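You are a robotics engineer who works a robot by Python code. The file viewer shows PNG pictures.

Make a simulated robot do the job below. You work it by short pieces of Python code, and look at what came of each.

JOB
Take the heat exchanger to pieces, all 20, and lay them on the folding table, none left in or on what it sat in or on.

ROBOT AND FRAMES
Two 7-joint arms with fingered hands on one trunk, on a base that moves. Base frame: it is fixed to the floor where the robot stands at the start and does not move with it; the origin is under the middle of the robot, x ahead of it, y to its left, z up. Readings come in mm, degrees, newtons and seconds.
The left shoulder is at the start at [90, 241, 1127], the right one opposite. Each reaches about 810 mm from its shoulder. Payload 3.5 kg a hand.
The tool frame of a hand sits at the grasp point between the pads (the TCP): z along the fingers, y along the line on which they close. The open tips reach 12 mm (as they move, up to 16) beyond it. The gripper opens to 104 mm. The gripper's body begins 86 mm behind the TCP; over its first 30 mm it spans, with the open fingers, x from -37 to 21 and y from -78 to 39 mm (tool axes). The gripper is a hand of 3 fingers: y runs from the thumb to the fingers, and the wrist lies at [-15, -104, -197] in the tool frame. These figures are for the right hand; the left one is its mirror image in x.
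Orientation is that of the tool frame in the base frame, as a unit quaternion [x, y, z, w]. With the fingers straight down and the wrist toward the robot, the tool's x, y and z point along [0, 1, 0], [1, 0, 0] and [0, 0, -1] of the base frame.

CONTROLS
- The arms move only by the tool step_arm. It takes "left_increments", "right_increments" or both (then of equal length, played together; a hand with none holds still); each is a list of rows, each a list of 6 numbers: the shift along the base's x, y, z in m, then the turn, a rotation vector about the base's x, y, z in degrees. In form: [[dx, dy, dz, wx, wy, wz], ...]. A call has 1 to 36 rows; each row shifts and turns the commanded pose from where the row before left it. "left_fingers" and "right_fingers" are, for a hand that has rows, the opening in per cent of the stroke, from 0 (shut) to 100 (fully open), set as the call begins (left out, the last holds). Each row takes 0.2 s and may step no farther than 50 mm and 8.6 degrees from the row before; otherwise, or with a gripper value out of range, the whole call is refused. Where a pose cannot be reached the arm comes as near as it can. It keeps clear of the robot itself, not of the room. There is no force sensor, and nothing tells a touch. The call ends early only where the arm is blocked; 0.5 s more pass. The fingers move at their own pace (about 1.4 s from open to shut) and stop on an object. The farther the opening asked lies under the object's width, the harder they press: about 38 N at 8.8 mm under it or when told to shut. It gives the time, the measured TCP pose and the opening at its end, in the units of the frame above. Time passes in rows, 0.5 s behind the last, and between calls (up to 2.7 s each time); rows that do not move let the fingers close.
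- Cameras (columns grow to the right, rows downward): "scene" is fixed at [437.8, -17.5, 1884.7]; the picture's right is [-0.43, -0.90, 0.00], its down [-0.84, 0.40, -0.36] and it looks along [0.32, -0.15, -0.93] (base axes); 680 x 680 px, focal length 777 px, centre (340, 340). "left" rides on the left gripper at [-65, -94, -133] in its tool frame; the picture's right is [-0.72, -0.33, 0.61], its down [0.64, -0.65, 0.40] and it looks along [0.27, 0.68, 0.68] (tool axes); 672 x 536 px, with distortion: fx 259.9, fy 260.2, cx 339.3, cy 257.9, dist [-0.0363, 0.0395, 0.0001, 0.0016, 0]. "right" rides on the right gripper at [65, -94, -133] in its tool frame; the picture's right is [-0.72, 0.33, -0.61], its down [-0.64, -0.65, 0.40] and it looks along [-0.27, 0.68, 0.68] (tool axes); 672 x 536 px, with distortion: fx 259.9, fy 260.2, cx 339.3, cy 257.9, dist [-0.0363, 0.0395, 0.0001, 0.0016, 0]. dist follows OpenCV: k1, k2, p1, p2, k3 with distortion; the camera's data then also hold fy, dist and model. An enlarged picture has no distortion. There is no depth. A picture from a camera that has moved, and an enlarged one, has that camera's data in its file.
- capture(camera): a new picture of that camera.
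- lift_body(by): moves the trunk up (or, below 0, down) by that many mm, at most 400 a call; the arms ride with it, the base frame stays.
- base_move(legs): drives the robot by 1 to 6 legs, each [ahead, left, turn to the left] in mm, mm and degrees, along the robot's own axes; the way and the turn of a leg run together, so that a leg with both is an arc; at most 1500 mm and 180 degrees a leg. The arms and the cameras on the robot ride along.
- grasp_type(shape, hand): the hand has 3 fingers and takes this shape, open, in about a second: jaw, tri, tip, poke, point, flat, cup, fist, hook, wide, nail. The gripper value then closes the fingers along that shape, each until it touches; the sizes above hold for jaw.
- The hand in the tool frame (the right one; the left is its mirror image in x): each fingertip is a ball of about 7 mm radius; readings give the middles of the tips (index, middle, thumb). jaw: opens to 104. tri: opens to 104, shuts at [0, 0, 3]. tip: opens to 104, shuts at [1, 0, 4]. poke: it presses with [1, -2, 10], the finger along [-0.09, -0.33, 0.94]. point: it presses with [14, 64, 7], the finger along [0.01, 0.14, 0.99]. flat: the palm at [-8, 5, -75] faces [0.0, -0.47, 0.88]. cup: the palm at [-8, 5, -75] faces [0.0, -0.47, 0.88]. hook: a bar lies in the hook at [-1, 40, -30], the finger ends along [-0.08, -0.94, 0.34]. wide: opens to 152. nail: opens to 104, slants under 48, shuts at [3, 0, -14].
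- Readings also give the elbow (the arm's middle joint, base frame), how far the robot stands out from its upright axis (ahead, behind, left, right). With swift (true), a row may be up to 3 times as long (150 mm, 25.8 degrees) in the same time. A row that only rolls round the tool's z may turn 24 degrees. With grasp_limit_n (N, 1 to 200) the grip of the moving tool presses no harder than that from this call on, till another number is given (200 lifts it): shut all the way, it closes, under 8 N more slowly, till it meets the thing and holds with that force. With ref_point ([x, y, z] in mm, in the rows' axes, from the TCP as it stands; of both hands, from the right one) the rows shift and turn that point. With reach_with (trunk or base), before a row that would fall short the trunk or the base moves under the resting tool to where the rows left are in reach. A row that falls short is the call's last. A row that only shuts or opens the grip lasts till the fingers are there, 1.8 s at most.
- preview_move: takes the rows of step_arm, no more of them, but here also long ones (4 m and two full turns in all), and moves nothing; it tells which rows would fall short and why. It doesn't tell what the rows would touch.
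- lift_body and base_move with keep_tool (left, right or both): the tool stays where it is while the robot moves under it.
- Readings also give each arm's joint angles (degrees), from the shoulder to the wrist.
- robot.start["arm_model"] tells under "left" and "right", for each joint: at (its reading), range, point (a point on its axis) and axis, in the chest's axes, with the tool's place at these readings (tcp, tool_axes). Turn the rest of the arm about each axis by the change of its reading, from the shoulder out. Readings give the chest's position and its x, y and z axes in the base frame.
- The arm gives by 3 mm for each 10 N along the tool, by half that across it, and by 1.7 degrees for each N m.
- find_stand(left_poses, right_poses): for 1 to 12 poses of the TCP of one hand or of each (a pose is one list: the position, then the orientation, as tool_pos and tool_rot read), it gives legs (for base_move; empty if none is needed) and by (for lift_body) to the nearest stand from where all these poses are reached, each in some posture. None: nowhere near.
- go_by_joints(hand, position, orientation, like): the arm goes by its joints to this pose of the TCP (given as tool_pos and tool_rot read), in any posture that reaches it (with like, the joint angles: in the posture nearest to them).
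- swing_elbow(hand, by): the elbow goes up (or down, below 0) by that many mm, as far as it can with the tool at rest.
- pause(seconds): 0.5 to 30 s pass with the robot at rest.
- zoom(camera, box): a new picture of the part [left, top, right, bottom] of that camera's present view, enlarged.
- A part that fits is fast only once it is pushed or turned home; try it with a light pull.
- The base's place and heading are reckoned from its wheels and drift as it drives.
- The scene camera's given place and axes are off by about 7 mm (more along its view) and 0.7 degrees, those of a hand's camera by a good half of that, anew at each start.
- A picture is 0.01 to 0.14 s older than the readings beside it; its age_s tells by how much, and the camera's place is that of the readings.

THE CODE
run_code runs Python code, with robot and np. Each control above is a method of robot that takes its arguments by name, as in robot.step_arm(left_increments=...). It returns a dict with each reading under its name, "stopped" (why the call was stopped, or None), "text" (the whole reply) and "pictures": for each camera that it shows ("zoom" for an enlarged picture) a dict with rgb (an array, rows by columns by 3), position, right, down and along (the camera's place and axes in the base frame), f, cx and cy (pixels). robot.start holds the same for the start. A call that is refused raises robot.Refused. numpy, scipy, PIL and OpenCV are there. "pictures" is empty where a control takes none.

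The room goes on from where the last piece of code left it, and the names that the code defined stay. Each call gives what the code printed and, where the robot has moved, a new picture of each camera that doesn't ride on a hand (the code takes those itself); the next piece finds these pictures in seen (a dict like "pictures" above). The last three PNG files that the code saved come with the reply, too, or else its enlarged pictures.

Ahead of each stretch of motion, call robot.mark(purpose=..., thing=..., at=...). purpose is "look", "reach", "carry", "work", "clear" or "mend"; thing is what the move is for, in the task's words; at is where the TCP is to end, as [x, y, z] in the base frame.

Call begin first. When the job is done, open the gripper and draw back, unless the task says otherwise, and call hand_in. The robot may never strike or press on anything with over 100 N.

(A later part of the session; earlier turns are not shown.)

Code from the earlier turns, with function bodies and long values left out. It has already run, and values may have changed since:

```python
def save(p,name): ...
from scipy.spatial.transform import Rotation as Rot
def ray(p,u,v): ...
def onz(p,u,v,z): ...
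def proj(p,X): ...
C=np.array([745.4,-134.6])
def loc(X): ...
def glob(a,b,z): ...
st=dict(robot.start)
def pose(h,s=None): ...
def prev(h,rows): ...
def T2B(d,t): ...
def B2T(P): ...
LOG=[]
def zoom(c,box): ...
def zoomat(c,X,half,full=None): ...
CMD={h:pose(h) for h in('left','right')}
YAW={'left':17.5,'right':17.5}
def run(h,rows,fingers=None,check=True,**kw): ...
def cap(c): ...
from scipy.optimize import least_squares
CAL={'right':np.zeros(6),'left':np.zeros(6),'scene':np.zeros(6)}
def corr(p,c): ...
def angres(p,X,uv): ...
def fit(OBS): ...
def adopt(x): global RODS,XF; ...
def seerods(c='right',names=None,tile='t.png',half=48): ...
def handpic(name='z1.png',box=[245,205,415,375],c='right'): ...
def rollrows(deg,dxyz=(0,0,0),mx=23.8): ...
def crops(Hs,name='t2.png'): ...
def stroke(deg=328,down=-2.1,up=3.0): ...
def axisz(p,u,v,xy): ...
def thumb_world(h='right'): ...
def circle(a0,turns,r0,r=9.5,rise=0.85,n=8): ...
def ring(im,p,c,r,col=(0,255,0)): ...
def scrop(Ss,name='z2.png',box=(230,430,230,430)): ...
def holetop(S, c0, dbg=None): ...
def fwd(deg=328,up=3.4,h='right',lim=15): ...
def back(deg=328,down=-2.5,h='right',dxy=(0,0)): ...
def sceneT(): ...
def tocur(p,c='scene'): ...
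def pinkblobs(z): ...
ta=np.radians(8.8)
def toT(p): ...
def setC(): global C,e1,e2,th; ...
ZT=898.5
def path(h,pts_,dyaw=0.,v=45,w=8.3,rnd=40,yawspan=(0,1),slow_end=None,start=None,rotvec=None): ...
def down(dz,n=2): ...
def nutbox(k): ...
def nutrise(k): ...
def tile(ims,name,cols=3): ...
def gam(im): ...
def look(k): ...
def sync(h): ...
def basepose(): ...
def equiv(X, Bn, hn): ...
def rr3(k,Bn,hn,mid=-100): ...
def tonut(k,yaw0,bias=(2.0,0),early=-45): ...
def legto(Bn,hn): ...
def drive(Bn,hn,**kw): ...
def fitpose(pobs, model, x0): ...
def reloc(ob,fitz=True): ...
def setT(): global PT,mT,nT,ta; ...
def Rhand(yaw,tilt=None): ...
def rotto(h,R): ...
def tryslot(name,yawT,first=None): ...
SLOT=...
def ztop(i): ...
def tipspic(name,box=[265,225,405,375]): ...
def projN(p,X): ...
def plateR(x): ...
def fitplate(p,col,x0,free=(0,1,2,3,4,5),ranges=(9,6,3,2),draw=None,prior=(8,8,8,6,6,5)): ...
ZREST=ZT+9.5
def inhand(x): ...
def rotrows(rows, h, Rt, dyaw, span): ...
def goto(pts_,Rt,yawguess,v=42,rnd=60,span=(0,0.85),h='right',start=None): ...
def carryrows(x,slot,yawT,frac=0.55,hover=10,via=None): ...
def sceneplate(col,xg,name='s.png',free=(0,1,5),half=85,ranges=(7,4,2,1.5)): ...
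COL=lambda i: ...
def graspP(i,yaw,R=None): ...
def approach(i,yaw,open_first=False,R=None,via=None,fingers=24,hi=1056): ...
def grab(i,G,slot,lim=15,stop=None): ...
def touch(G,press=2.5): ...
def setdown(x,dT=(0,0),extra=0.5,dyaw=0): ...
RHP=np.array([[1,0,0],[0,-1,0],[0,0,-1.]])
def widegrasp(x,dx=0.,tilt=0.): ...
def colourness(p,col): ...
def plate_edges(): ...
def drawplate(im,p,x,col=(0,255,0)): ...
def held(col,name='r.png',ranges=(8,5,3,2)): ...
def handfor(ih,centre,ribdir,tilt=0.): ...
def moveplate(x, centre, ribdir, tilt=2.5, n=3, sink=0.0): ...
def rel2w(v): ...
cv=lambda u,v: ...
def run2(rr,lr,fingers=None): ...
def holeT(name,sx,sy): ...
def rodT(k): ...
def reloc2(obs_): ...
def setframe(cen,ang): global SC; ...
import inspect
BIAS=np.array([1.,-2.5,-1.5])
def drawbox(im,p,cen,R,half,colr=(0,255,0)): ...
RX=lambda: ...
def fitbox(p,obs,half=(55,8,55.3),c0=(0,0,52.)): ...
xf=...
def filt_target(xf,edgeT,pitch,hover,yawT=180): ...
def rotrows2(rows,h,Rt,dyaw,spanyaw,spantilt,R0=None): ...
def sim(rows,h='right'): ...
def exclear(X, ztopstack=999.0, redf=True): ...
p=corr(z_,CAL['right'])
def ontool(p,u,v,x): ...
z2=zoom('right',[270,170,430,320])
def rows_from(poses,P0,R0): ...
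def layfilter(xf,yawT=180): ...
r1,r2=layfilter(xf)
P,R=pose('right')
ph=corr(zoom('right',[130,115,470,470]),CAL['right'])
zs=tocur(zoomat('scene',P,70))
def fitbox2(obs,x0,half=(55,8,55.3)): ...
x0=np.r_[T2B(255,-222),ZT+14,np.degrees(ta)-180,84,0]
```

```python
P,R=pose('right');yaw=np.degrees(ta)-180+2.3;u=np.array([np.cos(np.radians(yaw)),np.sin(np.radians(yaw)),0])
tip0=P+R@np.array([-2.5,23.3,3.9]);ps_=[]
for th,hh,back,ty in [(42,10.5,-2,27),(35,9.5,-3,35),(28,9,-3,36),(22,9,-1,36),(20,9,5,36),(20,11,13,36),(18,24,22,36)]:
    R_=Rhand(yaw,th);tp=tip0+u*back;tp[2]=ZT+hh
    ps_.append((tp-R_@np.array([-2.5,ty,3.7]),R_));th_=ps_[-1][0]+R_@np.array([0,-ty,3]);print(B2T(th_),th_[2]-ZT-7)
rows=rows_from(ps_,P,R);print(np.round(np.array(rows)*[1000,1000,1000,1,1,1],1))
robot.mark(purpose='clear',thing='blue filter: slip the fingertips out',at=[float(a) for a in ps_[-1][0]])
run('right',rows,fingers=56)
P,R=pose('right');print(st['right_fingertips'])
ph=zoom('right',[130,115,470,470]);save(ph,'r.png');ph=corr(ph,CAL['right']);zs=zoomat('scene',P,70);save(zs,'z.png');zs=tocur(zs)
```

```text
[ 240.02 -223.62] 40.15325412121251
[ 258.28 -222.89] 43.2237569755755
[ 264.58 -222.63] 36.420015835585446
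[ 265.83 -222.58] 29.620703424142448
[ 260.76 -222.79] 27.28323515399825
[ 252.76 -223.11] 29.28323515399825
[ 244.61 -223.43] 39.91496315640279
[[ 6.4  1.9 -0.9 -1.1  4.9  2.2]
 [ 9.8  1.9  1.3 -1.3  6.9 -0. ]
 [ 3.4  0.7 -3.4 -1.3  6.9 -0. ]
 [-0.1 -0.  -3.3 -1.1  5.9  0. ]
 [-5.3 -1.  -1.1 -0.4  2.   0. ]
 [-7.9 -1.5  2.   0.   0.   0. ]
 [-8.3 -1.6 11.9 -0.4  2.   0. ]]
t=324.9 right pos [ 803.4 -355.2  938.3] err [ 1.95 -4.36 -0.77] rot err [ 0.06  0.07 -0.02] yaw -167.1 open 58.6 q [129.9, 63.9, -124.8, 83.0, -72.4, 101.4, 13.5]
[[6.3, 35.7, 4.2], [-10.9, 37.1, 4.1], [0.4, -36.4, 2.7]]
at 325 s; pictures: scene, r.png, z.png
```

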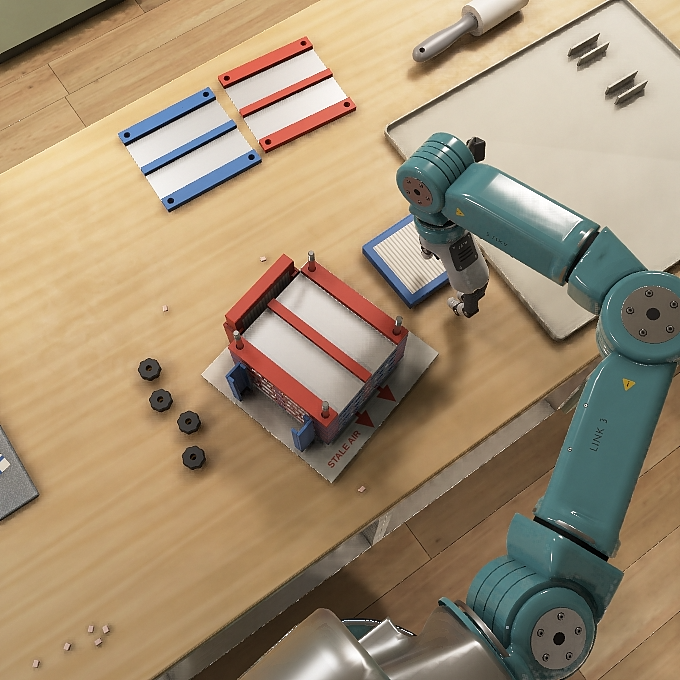

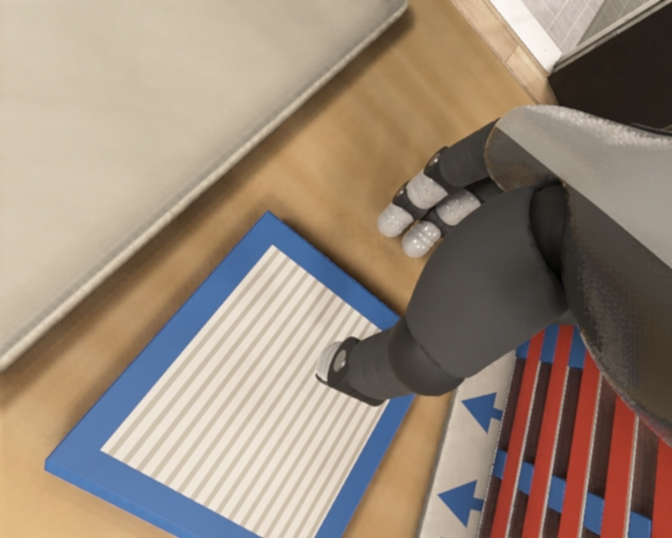

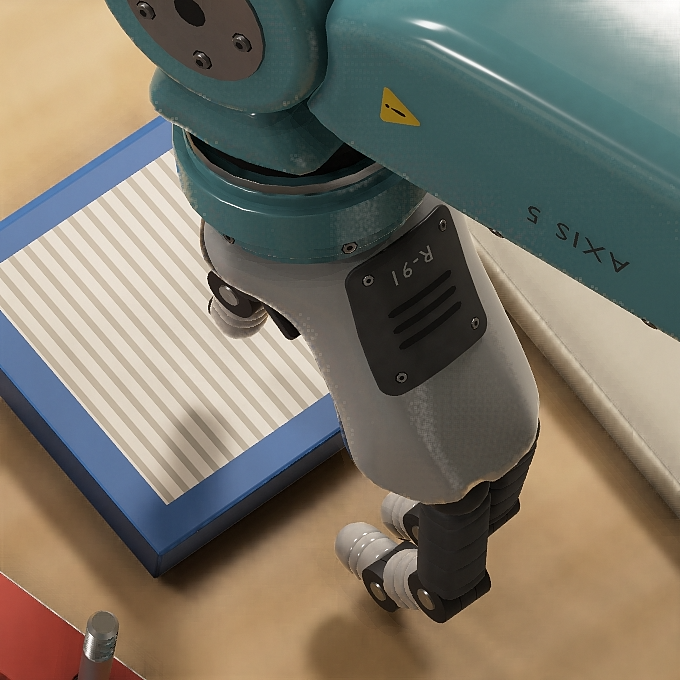

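```python
for uv in[(269,212),(46,466)]: print(B2T(onz(ph,*uv,ZT+16)))
print(B2T(onz(zs,158,553,ZT+16)))
G=glob(96,0,1011)
yw=XF[3]-180
rows=goto([np.r_[T2B(235,-200),1085],glob(96,-10,1080)-BIAS,G-BIAS],Rhand(yw,0),YAW['right'],v=40,rnd=[80,40],span=(0,0.7))
print(len(rows));
HB=np.array([[x,y,z] for x in(-28,24) for y,z in[(-45,10),(45,10),(60,-30),(-60,-30),(-78,-86),(40,-86),(0,10)]])
print(np.round([exclear(P_+BIAS+HB@R_.T) for P_,R_ in sim(rows)]))
print(prev('right',rows))
lift=[[0,0,0.04,0,0,0]]*3+[[0,0,0.025,0,0,0]]
print(prev('right',rows+lift))
```

```text
[ 210.71 -280.19]
[ 320.8  -275.76]
[ 208.58 -169.22]
11
[56. 76. 72. 61. 51. 35. 38. 30. 36.  4.  0.]
right hand would fall short: row 5, 6, 7, 8 (row 5: joint 3, 6 at its end (1 is at the shoulder); short by 19.0 mm and 2.0 degrees; no clear posture reaches the last pose from here; it does with the base 100.0 mm ahead and 0.0 to the left; it does with the tool turned by [6.0, -14.0, 0.0] degrees about the base axes; with reach_with the robot looks for a place from which the rows are in reach)
right fingertips at the last pose, as now bent (base frame): [[829.0, -132.0, 1007.0], [821.0, -117.0, 1007.0], [893.0, -97.0, 1007.0]]
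right hand would fall short: row 5, 6, 7, 8, 13, 14, 15 (row 5: joint 3, 6 at its end (1 is at the shoulder); short by 19.0 mm and 2.0 degrees; no clear posture reaches the last pose from here; it does with the base 100.0 mm ahead and 0.0 to the left and the trunk moved by 150.0; it does with the tool turned by [12.0, -27.0, 0.0] degrees about the base axes; with reach_with the robot looks for a place from which the rows are in reach)
right fingertips at the last pose, as now bent (base frame): [[829.0, -132.0, 1152.0], [821.0, -117.0, 1152.0], [893.0, -97.0, 1152.0]]
at 325 s; pictures: scene
```

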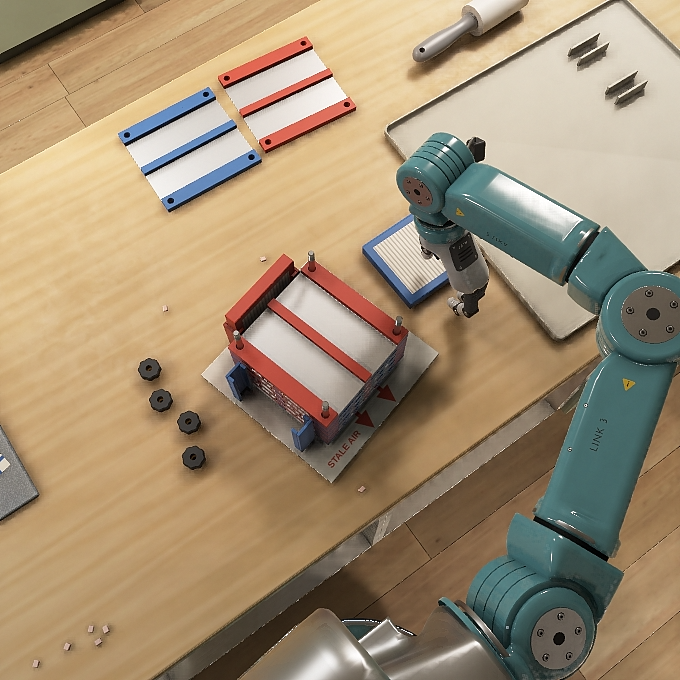

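```python
for L in LOG:
    if 270<L.get('clock',0)<312 and 'right_fingertips' in L:
        P_,R_=pose('right',L);print(L['clock'],L['right_shape'],L['right_opening'],P_,L['right_fingertips'],'tilt',np.degrees(np.arccos(-R_[2,2])).round(1))
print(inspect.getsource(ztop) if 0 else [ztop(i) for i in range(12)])
```

```text
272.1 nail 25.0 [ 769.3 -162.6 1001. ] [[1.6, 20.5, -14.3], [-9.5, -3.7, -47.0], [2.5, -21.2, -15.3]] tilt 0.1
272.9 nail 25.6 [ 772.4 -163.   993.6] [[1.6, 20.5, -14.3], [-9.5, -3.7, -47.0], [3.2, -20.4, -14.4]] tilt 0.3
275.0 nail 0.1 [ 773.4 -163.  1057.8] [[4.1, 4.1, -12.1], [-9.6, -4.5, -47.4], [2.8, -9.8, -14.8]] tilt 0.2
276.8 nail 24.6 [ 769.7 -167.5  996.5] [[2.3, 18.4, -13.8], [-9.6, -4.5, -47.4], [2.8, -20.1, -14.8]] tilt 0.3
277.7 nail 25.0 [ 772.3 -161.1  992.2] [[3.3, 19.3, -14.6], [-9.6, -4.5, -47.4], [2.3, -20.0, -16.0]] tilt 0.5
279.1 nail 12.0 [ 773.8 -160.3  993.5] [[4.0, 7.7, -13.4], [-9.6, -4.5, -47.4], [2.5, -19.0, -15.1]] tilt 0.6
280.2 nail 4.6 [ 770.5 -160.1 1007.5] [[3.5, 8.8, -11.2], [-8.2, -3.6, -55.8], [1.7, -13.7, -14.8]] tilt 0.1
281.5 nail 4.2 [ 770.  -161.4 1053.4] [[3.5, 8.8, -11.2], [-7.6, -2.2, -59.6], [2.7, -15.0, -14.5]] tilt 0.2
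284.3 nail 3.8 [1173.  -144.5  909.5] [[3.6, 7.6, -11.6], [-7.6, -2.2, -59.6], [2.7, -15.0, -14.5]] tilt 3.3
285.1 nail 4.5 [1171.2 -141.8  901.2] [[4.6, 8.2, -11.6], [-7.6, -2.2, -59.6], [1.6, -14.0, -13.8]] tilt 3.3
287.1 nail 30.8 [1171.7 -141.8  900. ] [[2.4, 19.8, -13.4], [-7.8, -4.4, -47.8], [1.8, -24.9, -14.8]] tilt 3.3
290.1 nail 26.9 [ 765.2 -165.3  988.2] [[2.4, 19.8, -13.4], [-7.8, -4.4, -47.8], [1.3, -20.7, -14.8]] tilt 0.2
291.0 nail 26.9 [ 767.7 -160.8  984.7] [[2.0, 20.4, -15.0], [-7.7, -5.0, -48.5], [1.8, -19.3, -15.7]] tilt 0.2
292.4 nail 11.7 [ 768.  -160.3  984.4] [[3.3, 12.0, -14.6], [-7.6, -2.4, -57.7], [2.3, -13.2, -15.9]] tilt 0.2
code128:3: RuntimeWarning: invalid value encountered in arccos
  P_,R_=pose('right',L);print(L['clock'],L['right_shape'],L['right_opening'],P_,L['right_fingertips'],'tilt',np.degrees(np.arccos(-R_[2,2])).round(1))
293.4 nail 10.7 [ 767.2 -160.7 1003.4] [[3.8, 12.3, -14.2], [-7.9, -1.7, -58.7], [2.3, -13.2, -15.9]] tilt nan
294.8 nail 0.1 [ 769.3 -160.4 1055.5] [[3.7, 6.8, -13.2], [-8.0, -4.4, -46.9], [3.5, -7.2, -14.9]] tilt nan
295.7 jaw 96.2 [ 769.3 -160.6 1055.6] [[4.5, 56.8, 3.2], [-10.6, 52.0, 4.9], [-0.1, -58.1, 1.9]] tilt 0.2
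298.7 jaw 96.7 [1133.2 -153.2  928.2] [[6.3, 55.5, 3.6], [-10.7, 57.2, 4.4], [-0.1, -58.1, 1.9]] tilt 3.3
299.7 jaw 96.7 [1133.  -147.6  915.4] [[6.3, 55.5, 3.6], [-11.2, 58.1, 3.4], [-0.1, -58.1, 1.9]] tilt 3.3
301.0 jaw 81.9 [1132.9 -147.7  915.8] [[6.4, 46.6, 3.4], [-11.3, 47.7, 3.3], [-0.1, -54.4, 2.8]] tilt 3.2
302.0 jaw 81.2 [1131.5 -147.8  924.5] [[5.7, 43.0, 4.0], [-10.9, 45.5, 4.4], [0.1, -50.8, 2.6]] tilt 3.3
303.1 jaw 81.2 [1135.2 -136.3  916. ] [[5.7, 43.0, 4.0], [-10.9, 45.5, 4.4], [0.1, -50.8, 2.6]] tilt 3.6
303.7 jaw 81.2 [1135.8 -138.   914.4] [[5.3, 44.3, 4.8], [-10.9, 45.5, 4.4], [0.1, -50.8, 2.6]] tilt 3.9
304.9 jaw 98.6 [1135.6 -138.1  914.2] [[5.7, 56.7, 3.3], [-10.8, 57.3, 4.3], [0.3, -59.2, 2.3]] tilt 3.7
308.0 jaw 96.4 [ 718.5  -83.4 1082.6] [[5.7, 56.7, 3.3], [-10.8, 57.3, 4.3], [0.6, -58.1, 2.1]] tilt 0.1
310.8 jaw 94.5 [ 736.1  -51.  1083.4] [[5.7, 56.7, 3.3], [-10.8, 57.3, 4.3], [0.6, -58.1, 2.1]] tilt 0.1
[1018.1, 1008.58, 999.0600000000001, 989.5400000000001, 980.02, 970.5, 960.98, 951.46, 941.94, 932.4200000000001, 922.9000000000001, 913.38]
at 325 s; pictures: none, as the robot has not moved
```

```python
def wg(i,tilt=-2.2,dz=-1.8,ty=47.5):
    x=np.r_[C,ztop(i),0,0,XF[3]+(0 if i%2==0 else 90)];Rp=plateR(x)
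    R=Rp@RHP@Rot.from_euler('x',tilt,degrees=True).as_matrix()
    return x[:3]+Rp@np.array([0,-13.2,dz])-R@np.array([-2.4,ty,3.8]),R,x[5]-90
def tipsloc():
    P,R=pose('right');return [loc(P+R@np.array(t_)).round(1) for t_ in st['right_fingertips']]
HB=np.array([[x,y,z] for x in(-20,15) for y,z in[(-60,10),(60,11),(74,-25),(-68,-30),(-78,-86),(40,-86),(30,-70)]])
i=2;G,Rg,yw=wg(i);print(loc(G))
BIAS=np.array([1.3,-3.1,-1.0])
top=G.copy();top[2]=1085
rows=goto([np.r_[T2B(215,-205),1085],top-BIAS,G-BIAS+[0,0,14]],Rg,yw,v=34,rnd=[90,50],span=(0.05,0.9))
rows+=[[0,0,-0.009,0,0,0],[0,0,-0.005,0,0,0]]
print(len(rows),np.round([exclear(P_+BIAS+HB@R_.T) for P_,R_ in sim(rows)]))
robot.mark(purpose='reach',thing='plate 3 of the heat exchanger',at=[float(a) for a in G])
run('right',rows,fingers=96)
print(tipsloc(),ztop(i),pose('right')[0]-G)
save(zoom('right',[200,150,450,380]),'r.png')
```

```text
[  2.4   34.41 999.23]
18 [54. 73. 87. 80. 77. 74. 65. 56. 45. 33. 31. 39. 46. 42. 17.  6.  0.  0.]
t=328.9 right pos [ 760.4 -118.6  999.6] err [ 1.45 -2.29 -0.63] rot err [-0.45 -0.21 -0.16] yaw -63.6 open 94.8 q [140.7, 29.0, -123.4, 114.4, -83.6, 100.8, -32.6]
[array([  8.9, -22.6, 998.8]), array([ -8.7, -22. , 998.5]), array([  2.8,  92.9, 995.9])] 999.0600000000001 [0.15 0.81 0.37]
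at 329 s; pictures: scene, r.png
```

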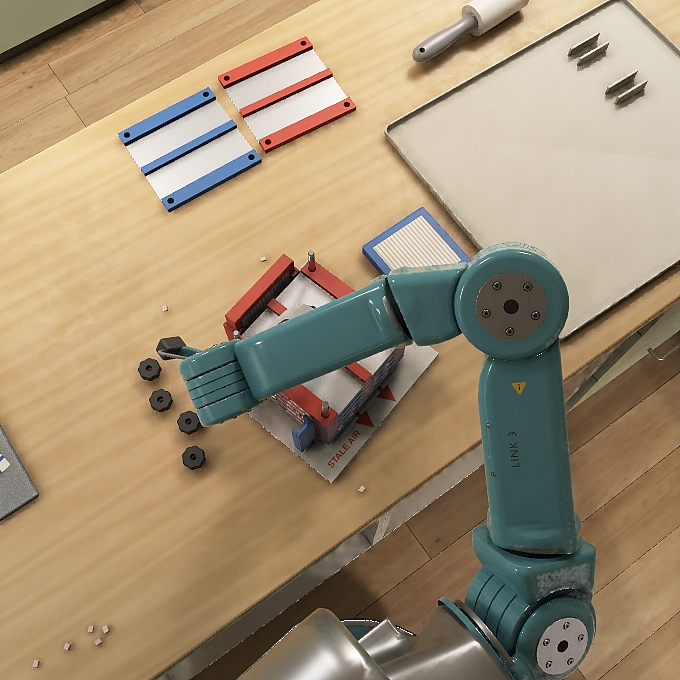

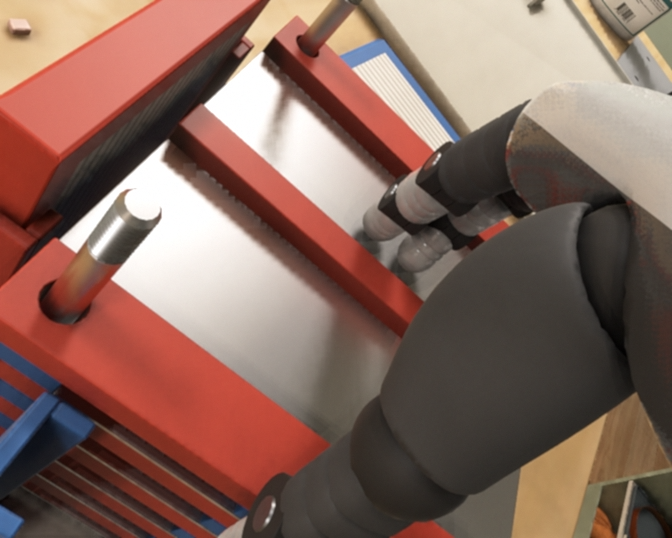

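```python
ZR1=[0.,0,0,0,0,0]
robot.mark(purpose='work',thing='plate 3: lift it off the rods',at=[float(G[0]),float(G[1]),1068.])
run('right',[[0,0,-0.0008,0,0,0],ZR1,ZR1,ZR1],fingers=0,grasp_limit_n=20)
print(tipsloc())
run('right',[[0,0,d/1000,0,0,0] for d in (3,6,8)])
print(tipsloc())
x=held('red')
```

```text
t=330.5 right pos [ 759.5 -118.9 1000.7] err [ 0.55 -2.59  1.27] rot err [-0.9  -0.31 -0.27] yaw -63.6 open 84.8 q [140.7, 28.9, -123.6, 114.7, -83.9, 101.0, -32.3]
[array([  8.2, -10.3, 999.3]), array([  -9.7,  -14.3, 1000.8]), array([  2. ,  91.6, 995.3])]
t=331.6 right pos [ 759.9 -118.4 1014.6] err [ 0.95 -2.09 -1.83] rot err [-0.16  0.09 -0.27] yaw -63.6 open 69.7 q [142.2, 29.5, -122.2, 114.0, -82.2, 102.1, -34.0]
[array([   9.1,    2. , 1012. ]), array([  -9.1,   -3.7, 1012. ]), array([   3.4,   74.4, 1008.2])]
plate [ 773.35 -149.66  998.94   -0.12    1.16   24.29] inl (67, 85) in tool [-0.61 33.37 17.02] tilt(tool) [ 0.37 -1.11] dyaw -0.1 open 69.7
at 332 s; pictures: scene, r.png
```

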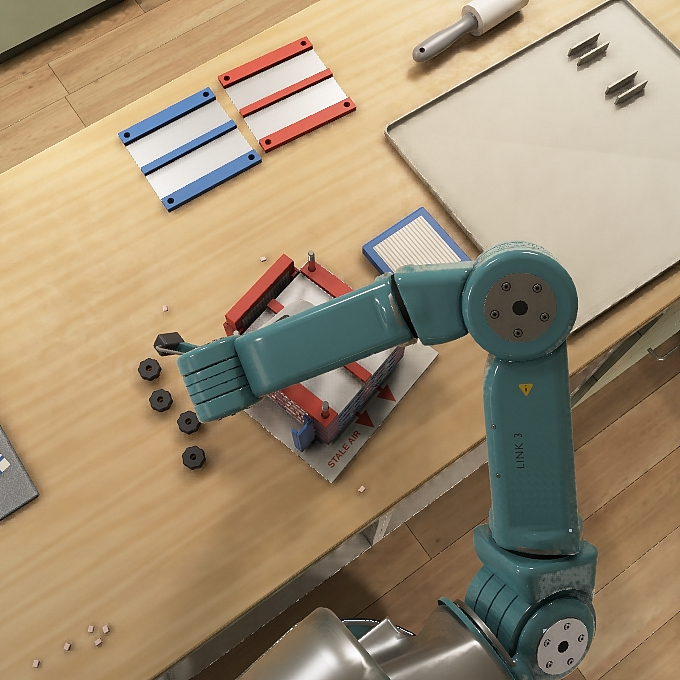

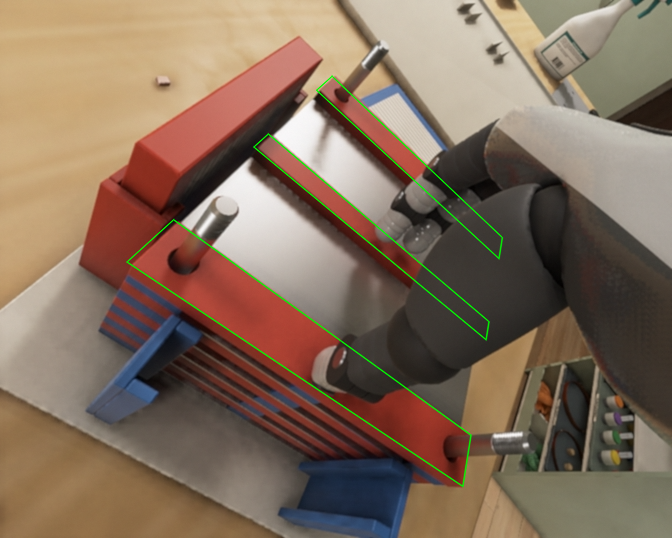

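```python
cap('right');print(st['clock'],st['right_opening'],st['right_fingertips'],tipsloc())
for L in LOG[-4:]: print(L['clock'],L['right_opening'],L['right_fingertips'])
z1=zoom('right',[300,235,370,291]);z2=zoom('right',[260,300,330,356])
tile([np.asarray(z1['rgb']).astype(np.uint8),np.asarray(z2['rgb']).astype(np.uint8)],'z.png',2)
for L in LOG:
    if 215<L.get('clock',0)<273 and 'right_fingertips' in L:
        P_,R_=pose('right',L);print(L['clock'],L['right_shape'],L['right_opening'],P_,L['right_fingertips'])
```

```text
331.6 69.7 [[6.8, 33.3, 3.9], [-11.4, 39.1, 4.2], [0.7, -39.1, 4.8]] [array([   9.1,    2. , 1012. ]), array([  -9.1,   -3.7, 1012. ]), array([   3.4,   74.4, 1008.2])]
324.9 58.6 [[6.3, 35.7, 4.2], [-10.9, 37.1, 4.1], [0.4, -36.4, 2.7]]
328.9 94.8 [[6.2, 57.6, 3.5], [-11.4, 57.0, 3.8], [-0.2, -57.9, 1.0]]
330.5 84.8 [[6.5, 45.3, 3.9], [-11.4, 49.5, 2.6], [-0.2, -56.6, 2.3]]
331.6 69.7 [[6.8, 33.3, 3.9], [-11.4, 39.1, 4.2], [0.7, -39.1, 4.8]]
217.9 jaw 21.2 [716.2  52.6 916. ] [[7.2, 16.8, 3.7], [-11.1, 15.5, 3.4], [1.3, -20.8, 3.4]]
219.4 jaw 36.8 [715.8  51.7 916.4] [[6.2, 25.9, 4.0], [-10.5, 26.0, 4.4], [0.3, -27.3, 2.5]]
220.1 jaw 36.9 [716.1  51.4 941.5] [[6.2, 25.9, 4.0], [-10.5, 26.0, 4.4], [0.3, -27.3, 2.5]]
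222.4 jaw 58.3 [ 763.8 -149.2 1097.9] [[6.6, 36.7, 3.1], [-10.9, 36.9, 4.7], [-0.2, -38.0, 2.9]]
223.7 jaw 58.3 [ 761.8 -148.5 1038.1] [[6.6, 36.7, 3.1], [-10.9, 36.9, 4.7], [-0.2, -38.0, 2.9]]
225.7 jaw 22.9 [ 762.2 -147.8 1037.9] [[6.2, 17.0, 3.7], [-11.2, 14.8, 2.6], [0.5, -18.6, 1.4]]
227.2 jaw 19.3 [ 759.5 -150.8 1091.6] [[4.9, 17.5, 3.9], [-10.2, 16.5, 4.4], [-0.2, -17.9, 2.4]]
229.8 jaw 19.3 [ 771.7 -603.4 1089. ] [[4.9, 17.5, 3.9], [-10.2, 16.5, 4.4], [-0.2, -17.9, 2.4]]
233.5 jaw 18.8 [  761.6 -1068.    964.2] [[6.6, 17.3, 3.3], [-10.6, 14.9, 3.8], [-0.2, -17.9, 2.4]]
234.6 jaw 18.8 [  760.4 -1067.4   928.3] [[6.6, 17.3, 3.3], [-10.6, 14.9, 3.8], [-0.2, -17.9, 2.4]]
235.6 jaw 18.7 [  764.  -1064.5   918.9] [[7.3, 15.7, 3.6], [-11.2, 13.9, 2.9], [1.3, -18.7, 1.9]]
237.3 jaw 55.8 [  766.3 -1065.    917.7] [[6.1, 33.2, 4.0], [-11.0, 33.1, 3.7], [1.9, -40.5, 2.3]]
238.9 jaw 52.9 [  763.  -1065.7   990.8] [[6.1, 33.2, 4.0], [-11.0, 33.1, 3.7], [-0.3, -35.5, 3.0]]
242.2 jaw 32.6 [ 766.8 -599.6 1173.5] [[6.9, 23.9, 4.0], [-10.5, 23.8, 4.3], [0.2, -23.8, 2.7]]
244.9 jaw 32.6 [ 768.5 -159.9 1173.3] [[6.9, 23.9, 4.0], [-10.5, 23.8, 4.3], [0.2, -23.8, 2.7]]
246.7 jaw 32.6 [ 769.3 -160.3 1074.2] [[6.9, 23.9, 4.0], [-10.5, 23.8, 4.3], [0.2, -23.8, 2.7]]
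247.9 jaw 31.6 [ 767.1 -157.8 1023.2] [[6.3, 20.7, 4.2], [-10.6, 22.4, 3.8], [-0.4, -22.9, 3.0]]
248.6 jaw 31.0 [ 769.5 -159.9 1023.6] [[5.9, 20.3, 4.0], [-11.1, 23.0, 3.3], [0.2, -24.1, 2.6]]
250.2 jaw 7.6 [ 769.2 -160.4 1023.7] [[5.9, 9.7, 4.9], [-11.0, 10.4, 3.7], [0.0, -11.1, 2.1]]
251.1 jaw 3.3 [ 769.6 -161.4 1037.9] [[8.9, 5.4, 4.3], [-11.2, 9.2, 4.3], [0.9, -5.1, 0.9]]
252.1 jaw 2.9 [ 770.  -160.6 1027.1] [[9.1, 5.1, 3.0], [-11.5, 8.0, 3.1], [0.9, -5.1, 0.9]]
253.4 jaw 32.8 [ 771.4 -160.1 1024.3] [[6.5, 22.8, 4.1], [-10.5, 23.1, 3.6], [0.6, -24.1, 3.6]]
254.4 jaw 32.1 [ 768.  -159.6 1045.6] [[6.6, 22.8, 4.3], [-10.5, 23.1, 3.6], [0.6, -24.1, 3.6]]
255.3 nail 99.9 [ 768.1 -159.7 1045.7] [[-0.4, 55.5, 2.8], [-9.1, -4.2, -43.2], [-0.7, -58.4, 2.1]]
258.3 nail 23.9 [ 769.7 -161.2 1044.7] [[2.7, 19.1, -14.1], [-10.0, -4.4, -46.1], [1.9, -20.1, -15.1]]
259.5 nail 24.0 [ 765.7 -161.9 1003.4] [[2.7, 19.1, -14.1], [-10.0, -4.4, -46.1], [1.9, -20.1, -15.1]]
260.1 nail 24.7 [ 765.4 -161.2 1003.4] [[1.9, 18.7, -14.9], [-10.0, -4.4, -46.1], [2.1, -19.6, -16.5]]
260.9 nail 15.5 [ 766.9 -161.4 1003. ] [[2.3, 12.9, -13.7], [-10.0, -4.4, -46.1], [2.5, -14.3, -15.4]]
262.0 nail 8.2 [ 766.1 -161.3 1014.3] [[4.0, 11.9, -13.4], [-9.0, -4.6, -54.0], [3.1, -12.5, -14.8]]
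263.3 nail 7.8 [ 766.2 -158.5 1056.5] [[4.0, 10.2, -13.0], [-9.2, -2.6, -59.0], [3.1, -12.5, -14.8]]
266.4 nail 7.3 [1194.  -319.   900.2] [[4.0, 10.2, -13.0], [-9.2, -2.6, -59.0], [3.1, -12.5, -14.8]]
267.2 nail 8.1 [1196.1 -318.1  894.7] [[2.5, 11.1, -13.8], [-8.3, -2.6, -59.6], [3.8, -13.1, -14.3]]
268.7 nail 30.2 [1195.9 -315.5  893.7] [[1.6, 20.5, -14.3], [-9.5, -3.7, -47.0], [2.3, -24.0, -14.7]]
272.1 nail 25.0 [ 769.3 -162.6 1001. ] [[1.6, 20.5, -14.3], [-9.5, -3.7, -47.0], [2.5, -21.2, -15.3]]
272.9 nail 25.6 [ 772.4 -163.   993.6] [[1.6, 20.5, -14.3], [-9.5, -3.7, -47.0], [3.2, -20.4, -14.4]]
at 334 s; pictures: z.png
```

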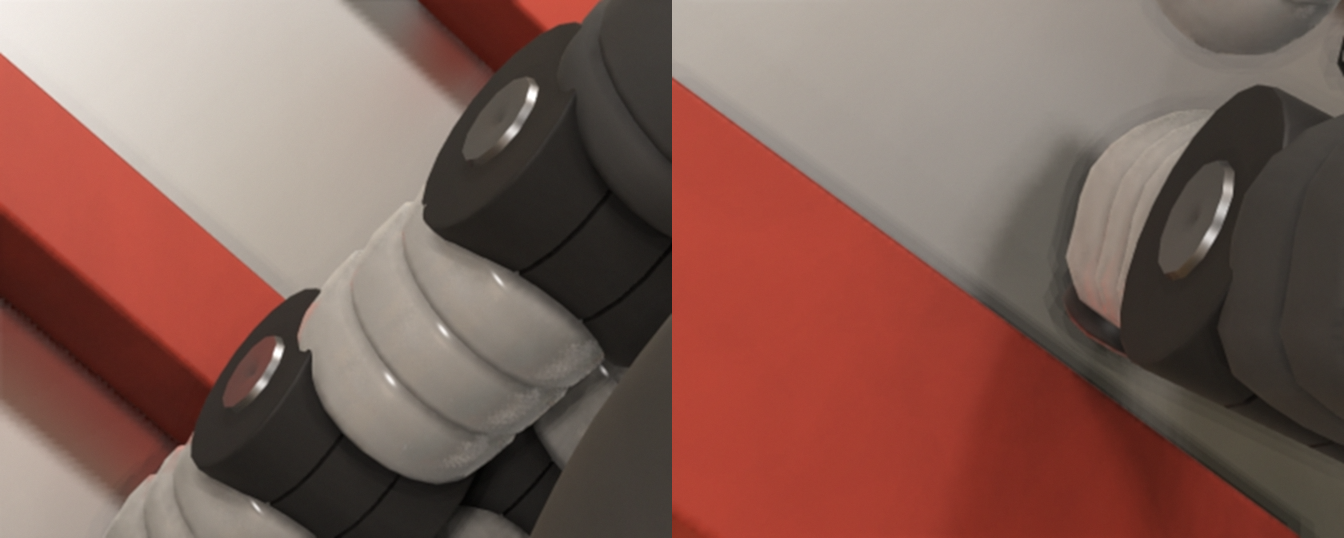

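```python
G,Rg,yw=wg(2,ty=48.5,dz=-2.0)
robot.mark(purpose='mend',thing='plate 3: grip it anew',at=[float(a) for a in G])
Pm=pose('right')[0];d=(G-np.array([1.0,-2.2,-0.8])-CMD['right'][0])/1000;print(d)
rows=[ZR1]*4+[[d[0],d[1],d[2]*0.1,0,0,0],[0,0,d[2]*0.35,0,0,0],[0,0,d[2]*0.35,0,0,0],[0,0,d[2]*0.2,0,0,0]]
run('right',[[float(a) for a in r_] for r_ in rows],fingers=92)
print(tipsloc(),st['right_fingertips'])
tl=tipsloc();assert tl[2][1]>87.5 and max(tl[0][2],tl[1][2])<ztop(2)+0.7,'look'
run('right',[ZR1]*2,fingers=0,grasp_limit_n=20)
print(tipsloc(),st['right_fingertips'])
save(zoom('right',[200,150,450,380]),'r.png')
```

```text
[-0.    0.   -0.02]
t=336.6 right pos [ 758.  -118.9 1000.9] err [-0.84 -2.59  1.1 ] rot err [-0.34 -0.18 -0.16] yaw -63.6 open 93.8 q [140.6, 28.8, -123.9, 114.8, -83.6, 100.3, -32.1]
[array([  5.8, -19.4, 998.9]), array([-10.2, -19.6, 999.2]), array([  0.6,  89.8, 995.5])] [[5.4, 55.1, 4.5], [-10.6, 55.3, 4.2], [-0.1, -54.2, 3.0]]
t=337.8 right pos [ 758.8 -119.2  999.9] err [-0.04 -2.89  0.1 ] rot err [-0.7  -0.15 -0.27] yaw -63.6 open 86.4 q [140.6, 28.5, -124.0, 114.8, -83.7, 100.5, -32.0]
[array([  7.3, -10.6, 998.8]), array([-10.6, -16.4, 998.6]), array([  1.4,  89.2, 994.3])] [[6.4, 45.7, 3.4], [-11.5, 51.5, 3.9], [0.0, -54.2, 2.9]]
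at 338 s; pictures: scene, r.png
```

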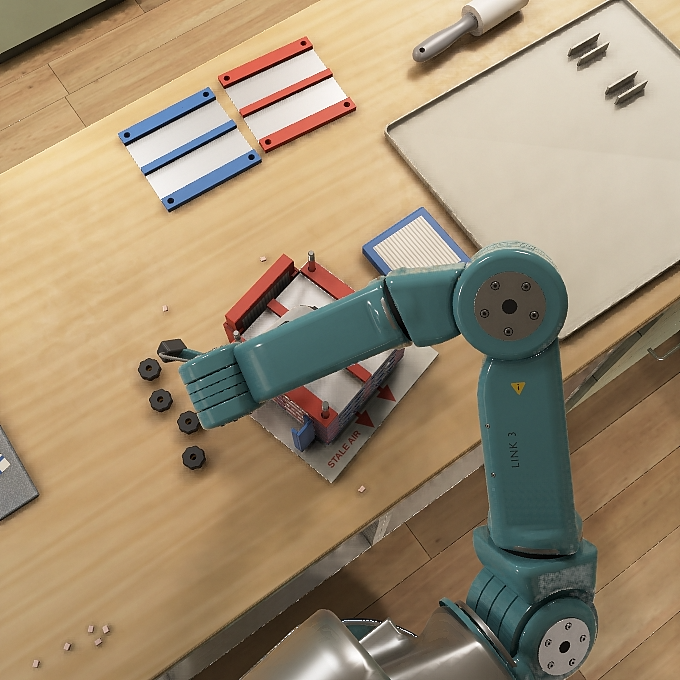

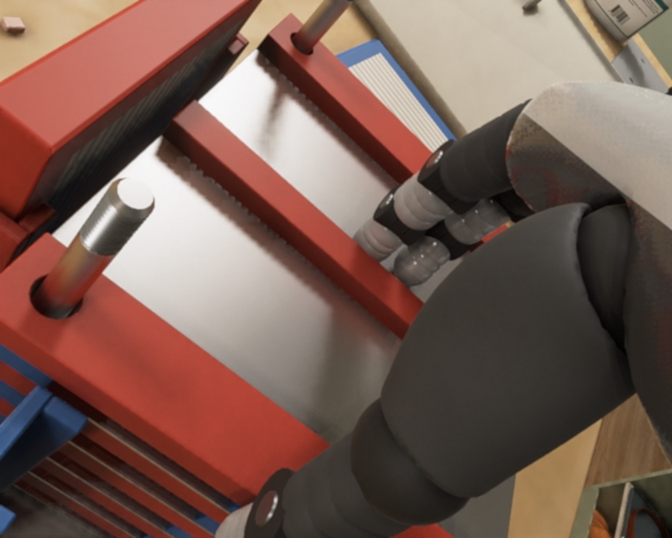

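```python
res=robot.capture(camera='right');print(res['text'][:900])
save(zoom('right',[200,150,450,380]),'r.png')
```

```text
taken
at 338 s; pictures: r.png
```

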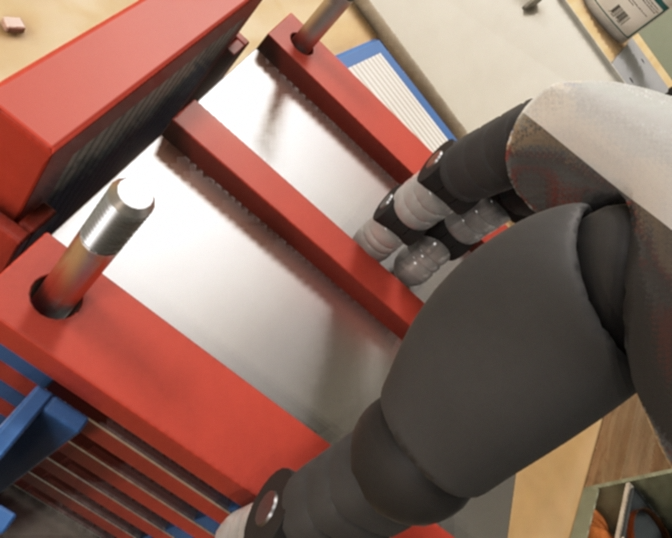

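```python
robot.mark(purpose='work',thing='plate 3: lift it off the rods',at=[float(G[0]),float(G[1]),1068.])
run('right',[[0,0,0.001,0,0,0],[0,0,0.001,0,0,0],[0,0,0.001,0,0,0],[0,0,0.001,0,0,0]])
print(tipsloc(),st['right_fingertips'])
save(zoom('right',[200,150,450,380]),'r.png');save(zoom('right',[300,235,370,291]),'z.png')
```

```text
t=339.1 right pos [ 758.9 -119.4 1001.2] err [ 0.06 -3.09 -2.6 ] rot err [-0.19  0.2  -0.16] yaw -63.6 open 82.5 q [140.8, 29.0, -123.8, 114.9, -83.5, 100.4, -32.4]
[array([  7.6,  -9.8, 999.1]), array([  -9.8,  -11.3, 1000.1]), array([  0.9,  86.5, 996. ])] [[6.6, 44.6, 3.9], [-10.8, 46.2, 3.0], [-0.4, -51.7, 3.1]]
at 339 s; pictures: scene, r.png, z.png
```

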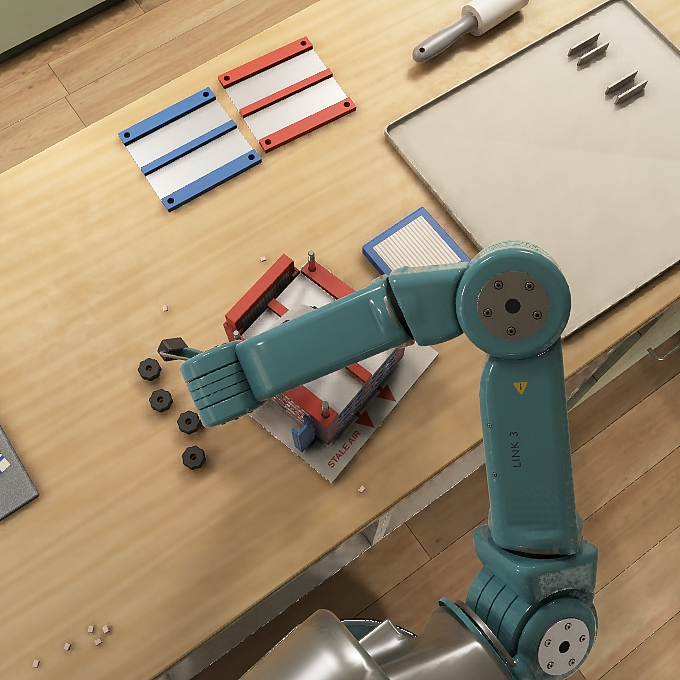

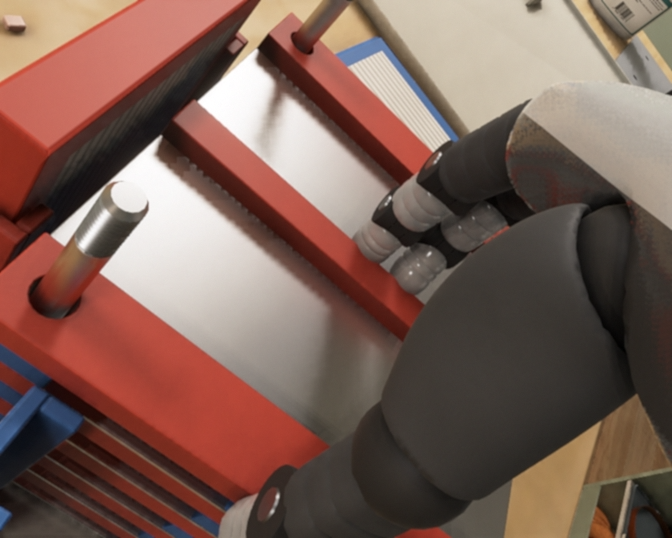

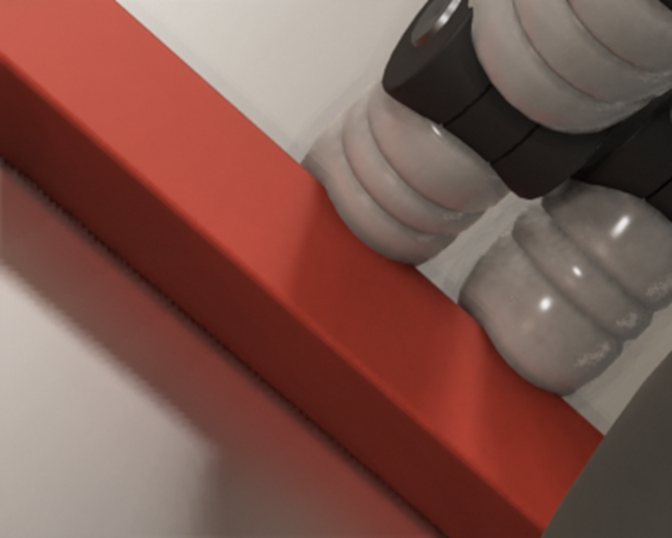

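```python
run('right',[[0,0,d/1000,0,0,0] for d in (2,3,4,5)])
print(tipsloc(),st['right_fingertips'])
x=held('red');save(zoom('right',[300,235,370,291]),'z.png')
```

```text
t=340.4 right pos [ 760.3 -119.  1013.9] err [ 1.46 -2.69 -3.9 ] rot err [ 0.06  0.14 -0.16] yaw -63.6 open 81.0 q [142.0, 29.4, -122.8, 113.9, -82.5, 101.5, -34.1]
[array([   9.1,  -10. , 1011.6]), array([  -9.6,  -10.7, 1011.5]), array([   2.3,   86.3, 1008.9])] [[6.6, 44.6, 3.9], [-12.1, 45.4, 4.1], [-0.4, -51.7, 3.1]]
plate [ 774.2  -149.04 1011.91    0.7     0.95   24.47] inl (74, 87) in tool [ 0.2  33.01  3.19] tilt(tool) [ 1.03 -0.58] dyaw -0.0 open 81.0
at 340 s; pictures: scene, r.png, z.png
```

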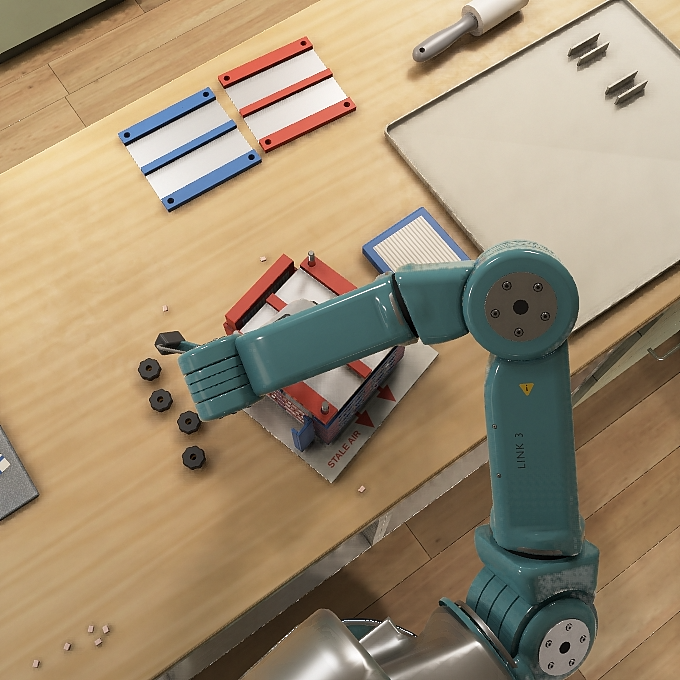

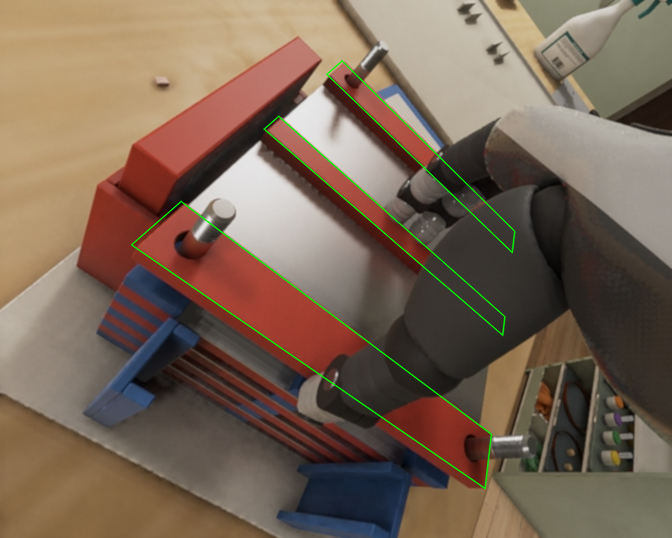

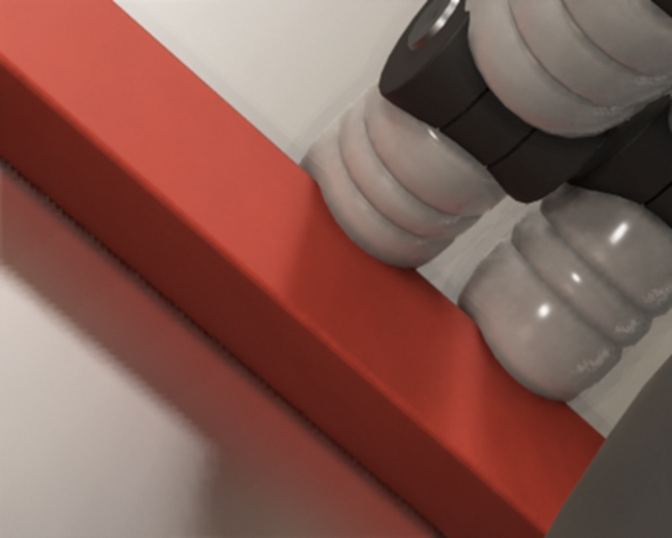

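```python
PP=np.array([[a,b,c] for a in np.linspace(-79.7,79.7,17) for b in np.linspace(-79.7,79.7,17) for c in(-9.5,0)])
def liftrows(dz,v0=6,vmax=13):
    r=[];v=v0
    while sum(r)<dz: r.append(min(v,vmax));v+=3
    r=np.array(r,float);r*=dz/r.sum();return [[0,0,float(d/1000),0,0,0] for d in r]
def carry(x,slotT,yawT,hover=11,zc=1064,frac=0.6,v=36,tilt=0.,redf=True,i=2,rnd=70,span=(0,0.85),via=None,lift=True):
    ih=inhand(x);yaw=np.degrees(ta)+yawT
    Pt,Rt=handfor(ih,np.r_[T2B(*slotT),ZREST+hover],yaw+90,tilt);Pt=Pt-BIAS
    up=liftrows(zc-x[2]) if lift else []
    P=CMD['right'][0]+[0,0,(zc-x[2]) if lift else 0]
    mid=P+(Pt-P)*frac;mid[2]=P[2]+10;near=P+(Pt-P)*0.98;near[2]=Pt[2]+30
    rows=goto((via if via is not None else [mid,near])+[Pt],Rt,yaw,v=v,rnd=[rnd,28] if via is None else 50,start=P,span=span)
    cl=[exclear(P_+BIAS+(ih[0]+PP@ih[1].T)@R_.T,ztop(i+1),redf) for P_,R_ in sim(up+rows)[len(up):]]
    print(len(up),len(rows),'clear',np.round(cl))
    return up+rows,min(cl),Pt
BIAS=np.array([1.3,-2.8,-3.])
SLOT['A2']=(433,-213)
rows,cl,Pt=carry(x,SLOT['A2'],-90,frac=0.8)
print(prev('right',rows))
assert cl>9
robot.mark(purpose='carry',thing='plate 3 to the table',at=[float(a) for a in Pt])
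run('right',rows)
x=held('red');xs=sceneplate('red',x)
```

```text
5 12 clear [14. 16. 18. 20. 22. 21. 25. 43. 48. 59. 38. 35.]
right hand would fall short: row 15, 16 (row 15: the arm is stretched; short by 4.0 mm and 0.0 degrees; the last pose is in reach with the trunk moved by -50.0 mm; with reach_with the robot looks for a place from which the rows are in reach)
right fingertips at the last pose, as now bent (base frame): [[1029.0, -320.0, 920.0], [1011.0, -322.0, 920.0], [1009.0, -226.0, 916.0]]
PREVIEW right hand would fall short: row 15, 16 (row 15: the arm is stretched; short by 4.0 mm and 0.0 degrees; the last pose is in reach with the trunk moved by -50.0 mm; with reach_with the robot looks for a place from which the rows are in reach)
right fingertips at the last pose, as now bent (base frame): [[1029.0, -320.0, 920.0], [1011.0, -322.0, 920.0], [1009.0, -226.0, 916.0]]
Traceback (most recent call last):
  File "code136", line 22, in <module>
    run('right',rows)
    ~~~^^^^^^^^^^^^^^
  File "code16", line 21, in run
    if 'every row is in reach' not in txt: print('PREVIEW',txt);raise RuntimeError('not in reach')
                                                                ^^^^^^^^^^^^^^^^^^^^^^^^^^^^^^^^^^
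RuntimeError: not in reach
at 340 s; pictures: scene
```

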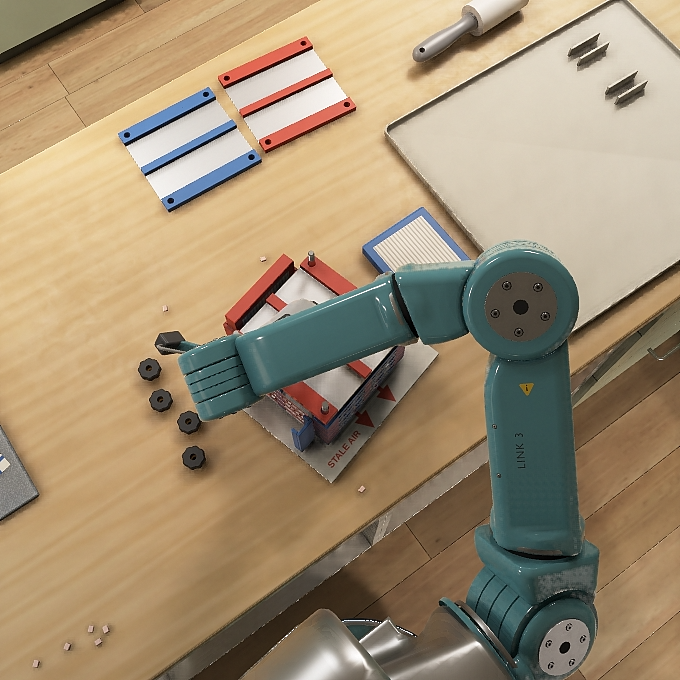

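```python
rows,cl,Pt=carry(x,SLOT['A2'],0,frac=0.85,v=33)
txt=prev('right',rows);print(txt)
assert cl>9 and 'every row' in txt
robot.mark(purpose='carry',thing='plate 3 to the table',at=[float(a) for a in Pt])
run('right',rows)
x=held('red');xs=sceneplate('red',x)
```

```text
5 14 clear [14. 16. 17. 19. 21. 22. 29. 43. 55. 56. 56. 55. 37. 35.]
every row is in reach
right fingertips at the last pose, as now bent (base frame): [[1033.0, -302.0, 920.0], [1036.0, -319.0, 920.0], [939.0, -322.0, 915.0]]
t=344.9 right pos [ 989.2 -315.8  922.2] err [ 1.11 -4.48 -1.19] rot err [-0.37 -0.2  -0.11] yaw 10.4 open 81.8 q [114.2, 58.2, -114.6, 67.0, -85.9, 40.5, -168.2]
plate [1024.72 -309.18  917.63    2.47   -1.51   98.64] inl (82, 90) in tool [ 1.27 35.79  6.61] tilt(tool) [-1.86  2.21] dyaw 0.1 open 81.8
scene: T [ 434.29 -214.59] z 917.6 rot 0.6 (61, 97)
at 345 s; pictures: scene, r.png, s.png
```

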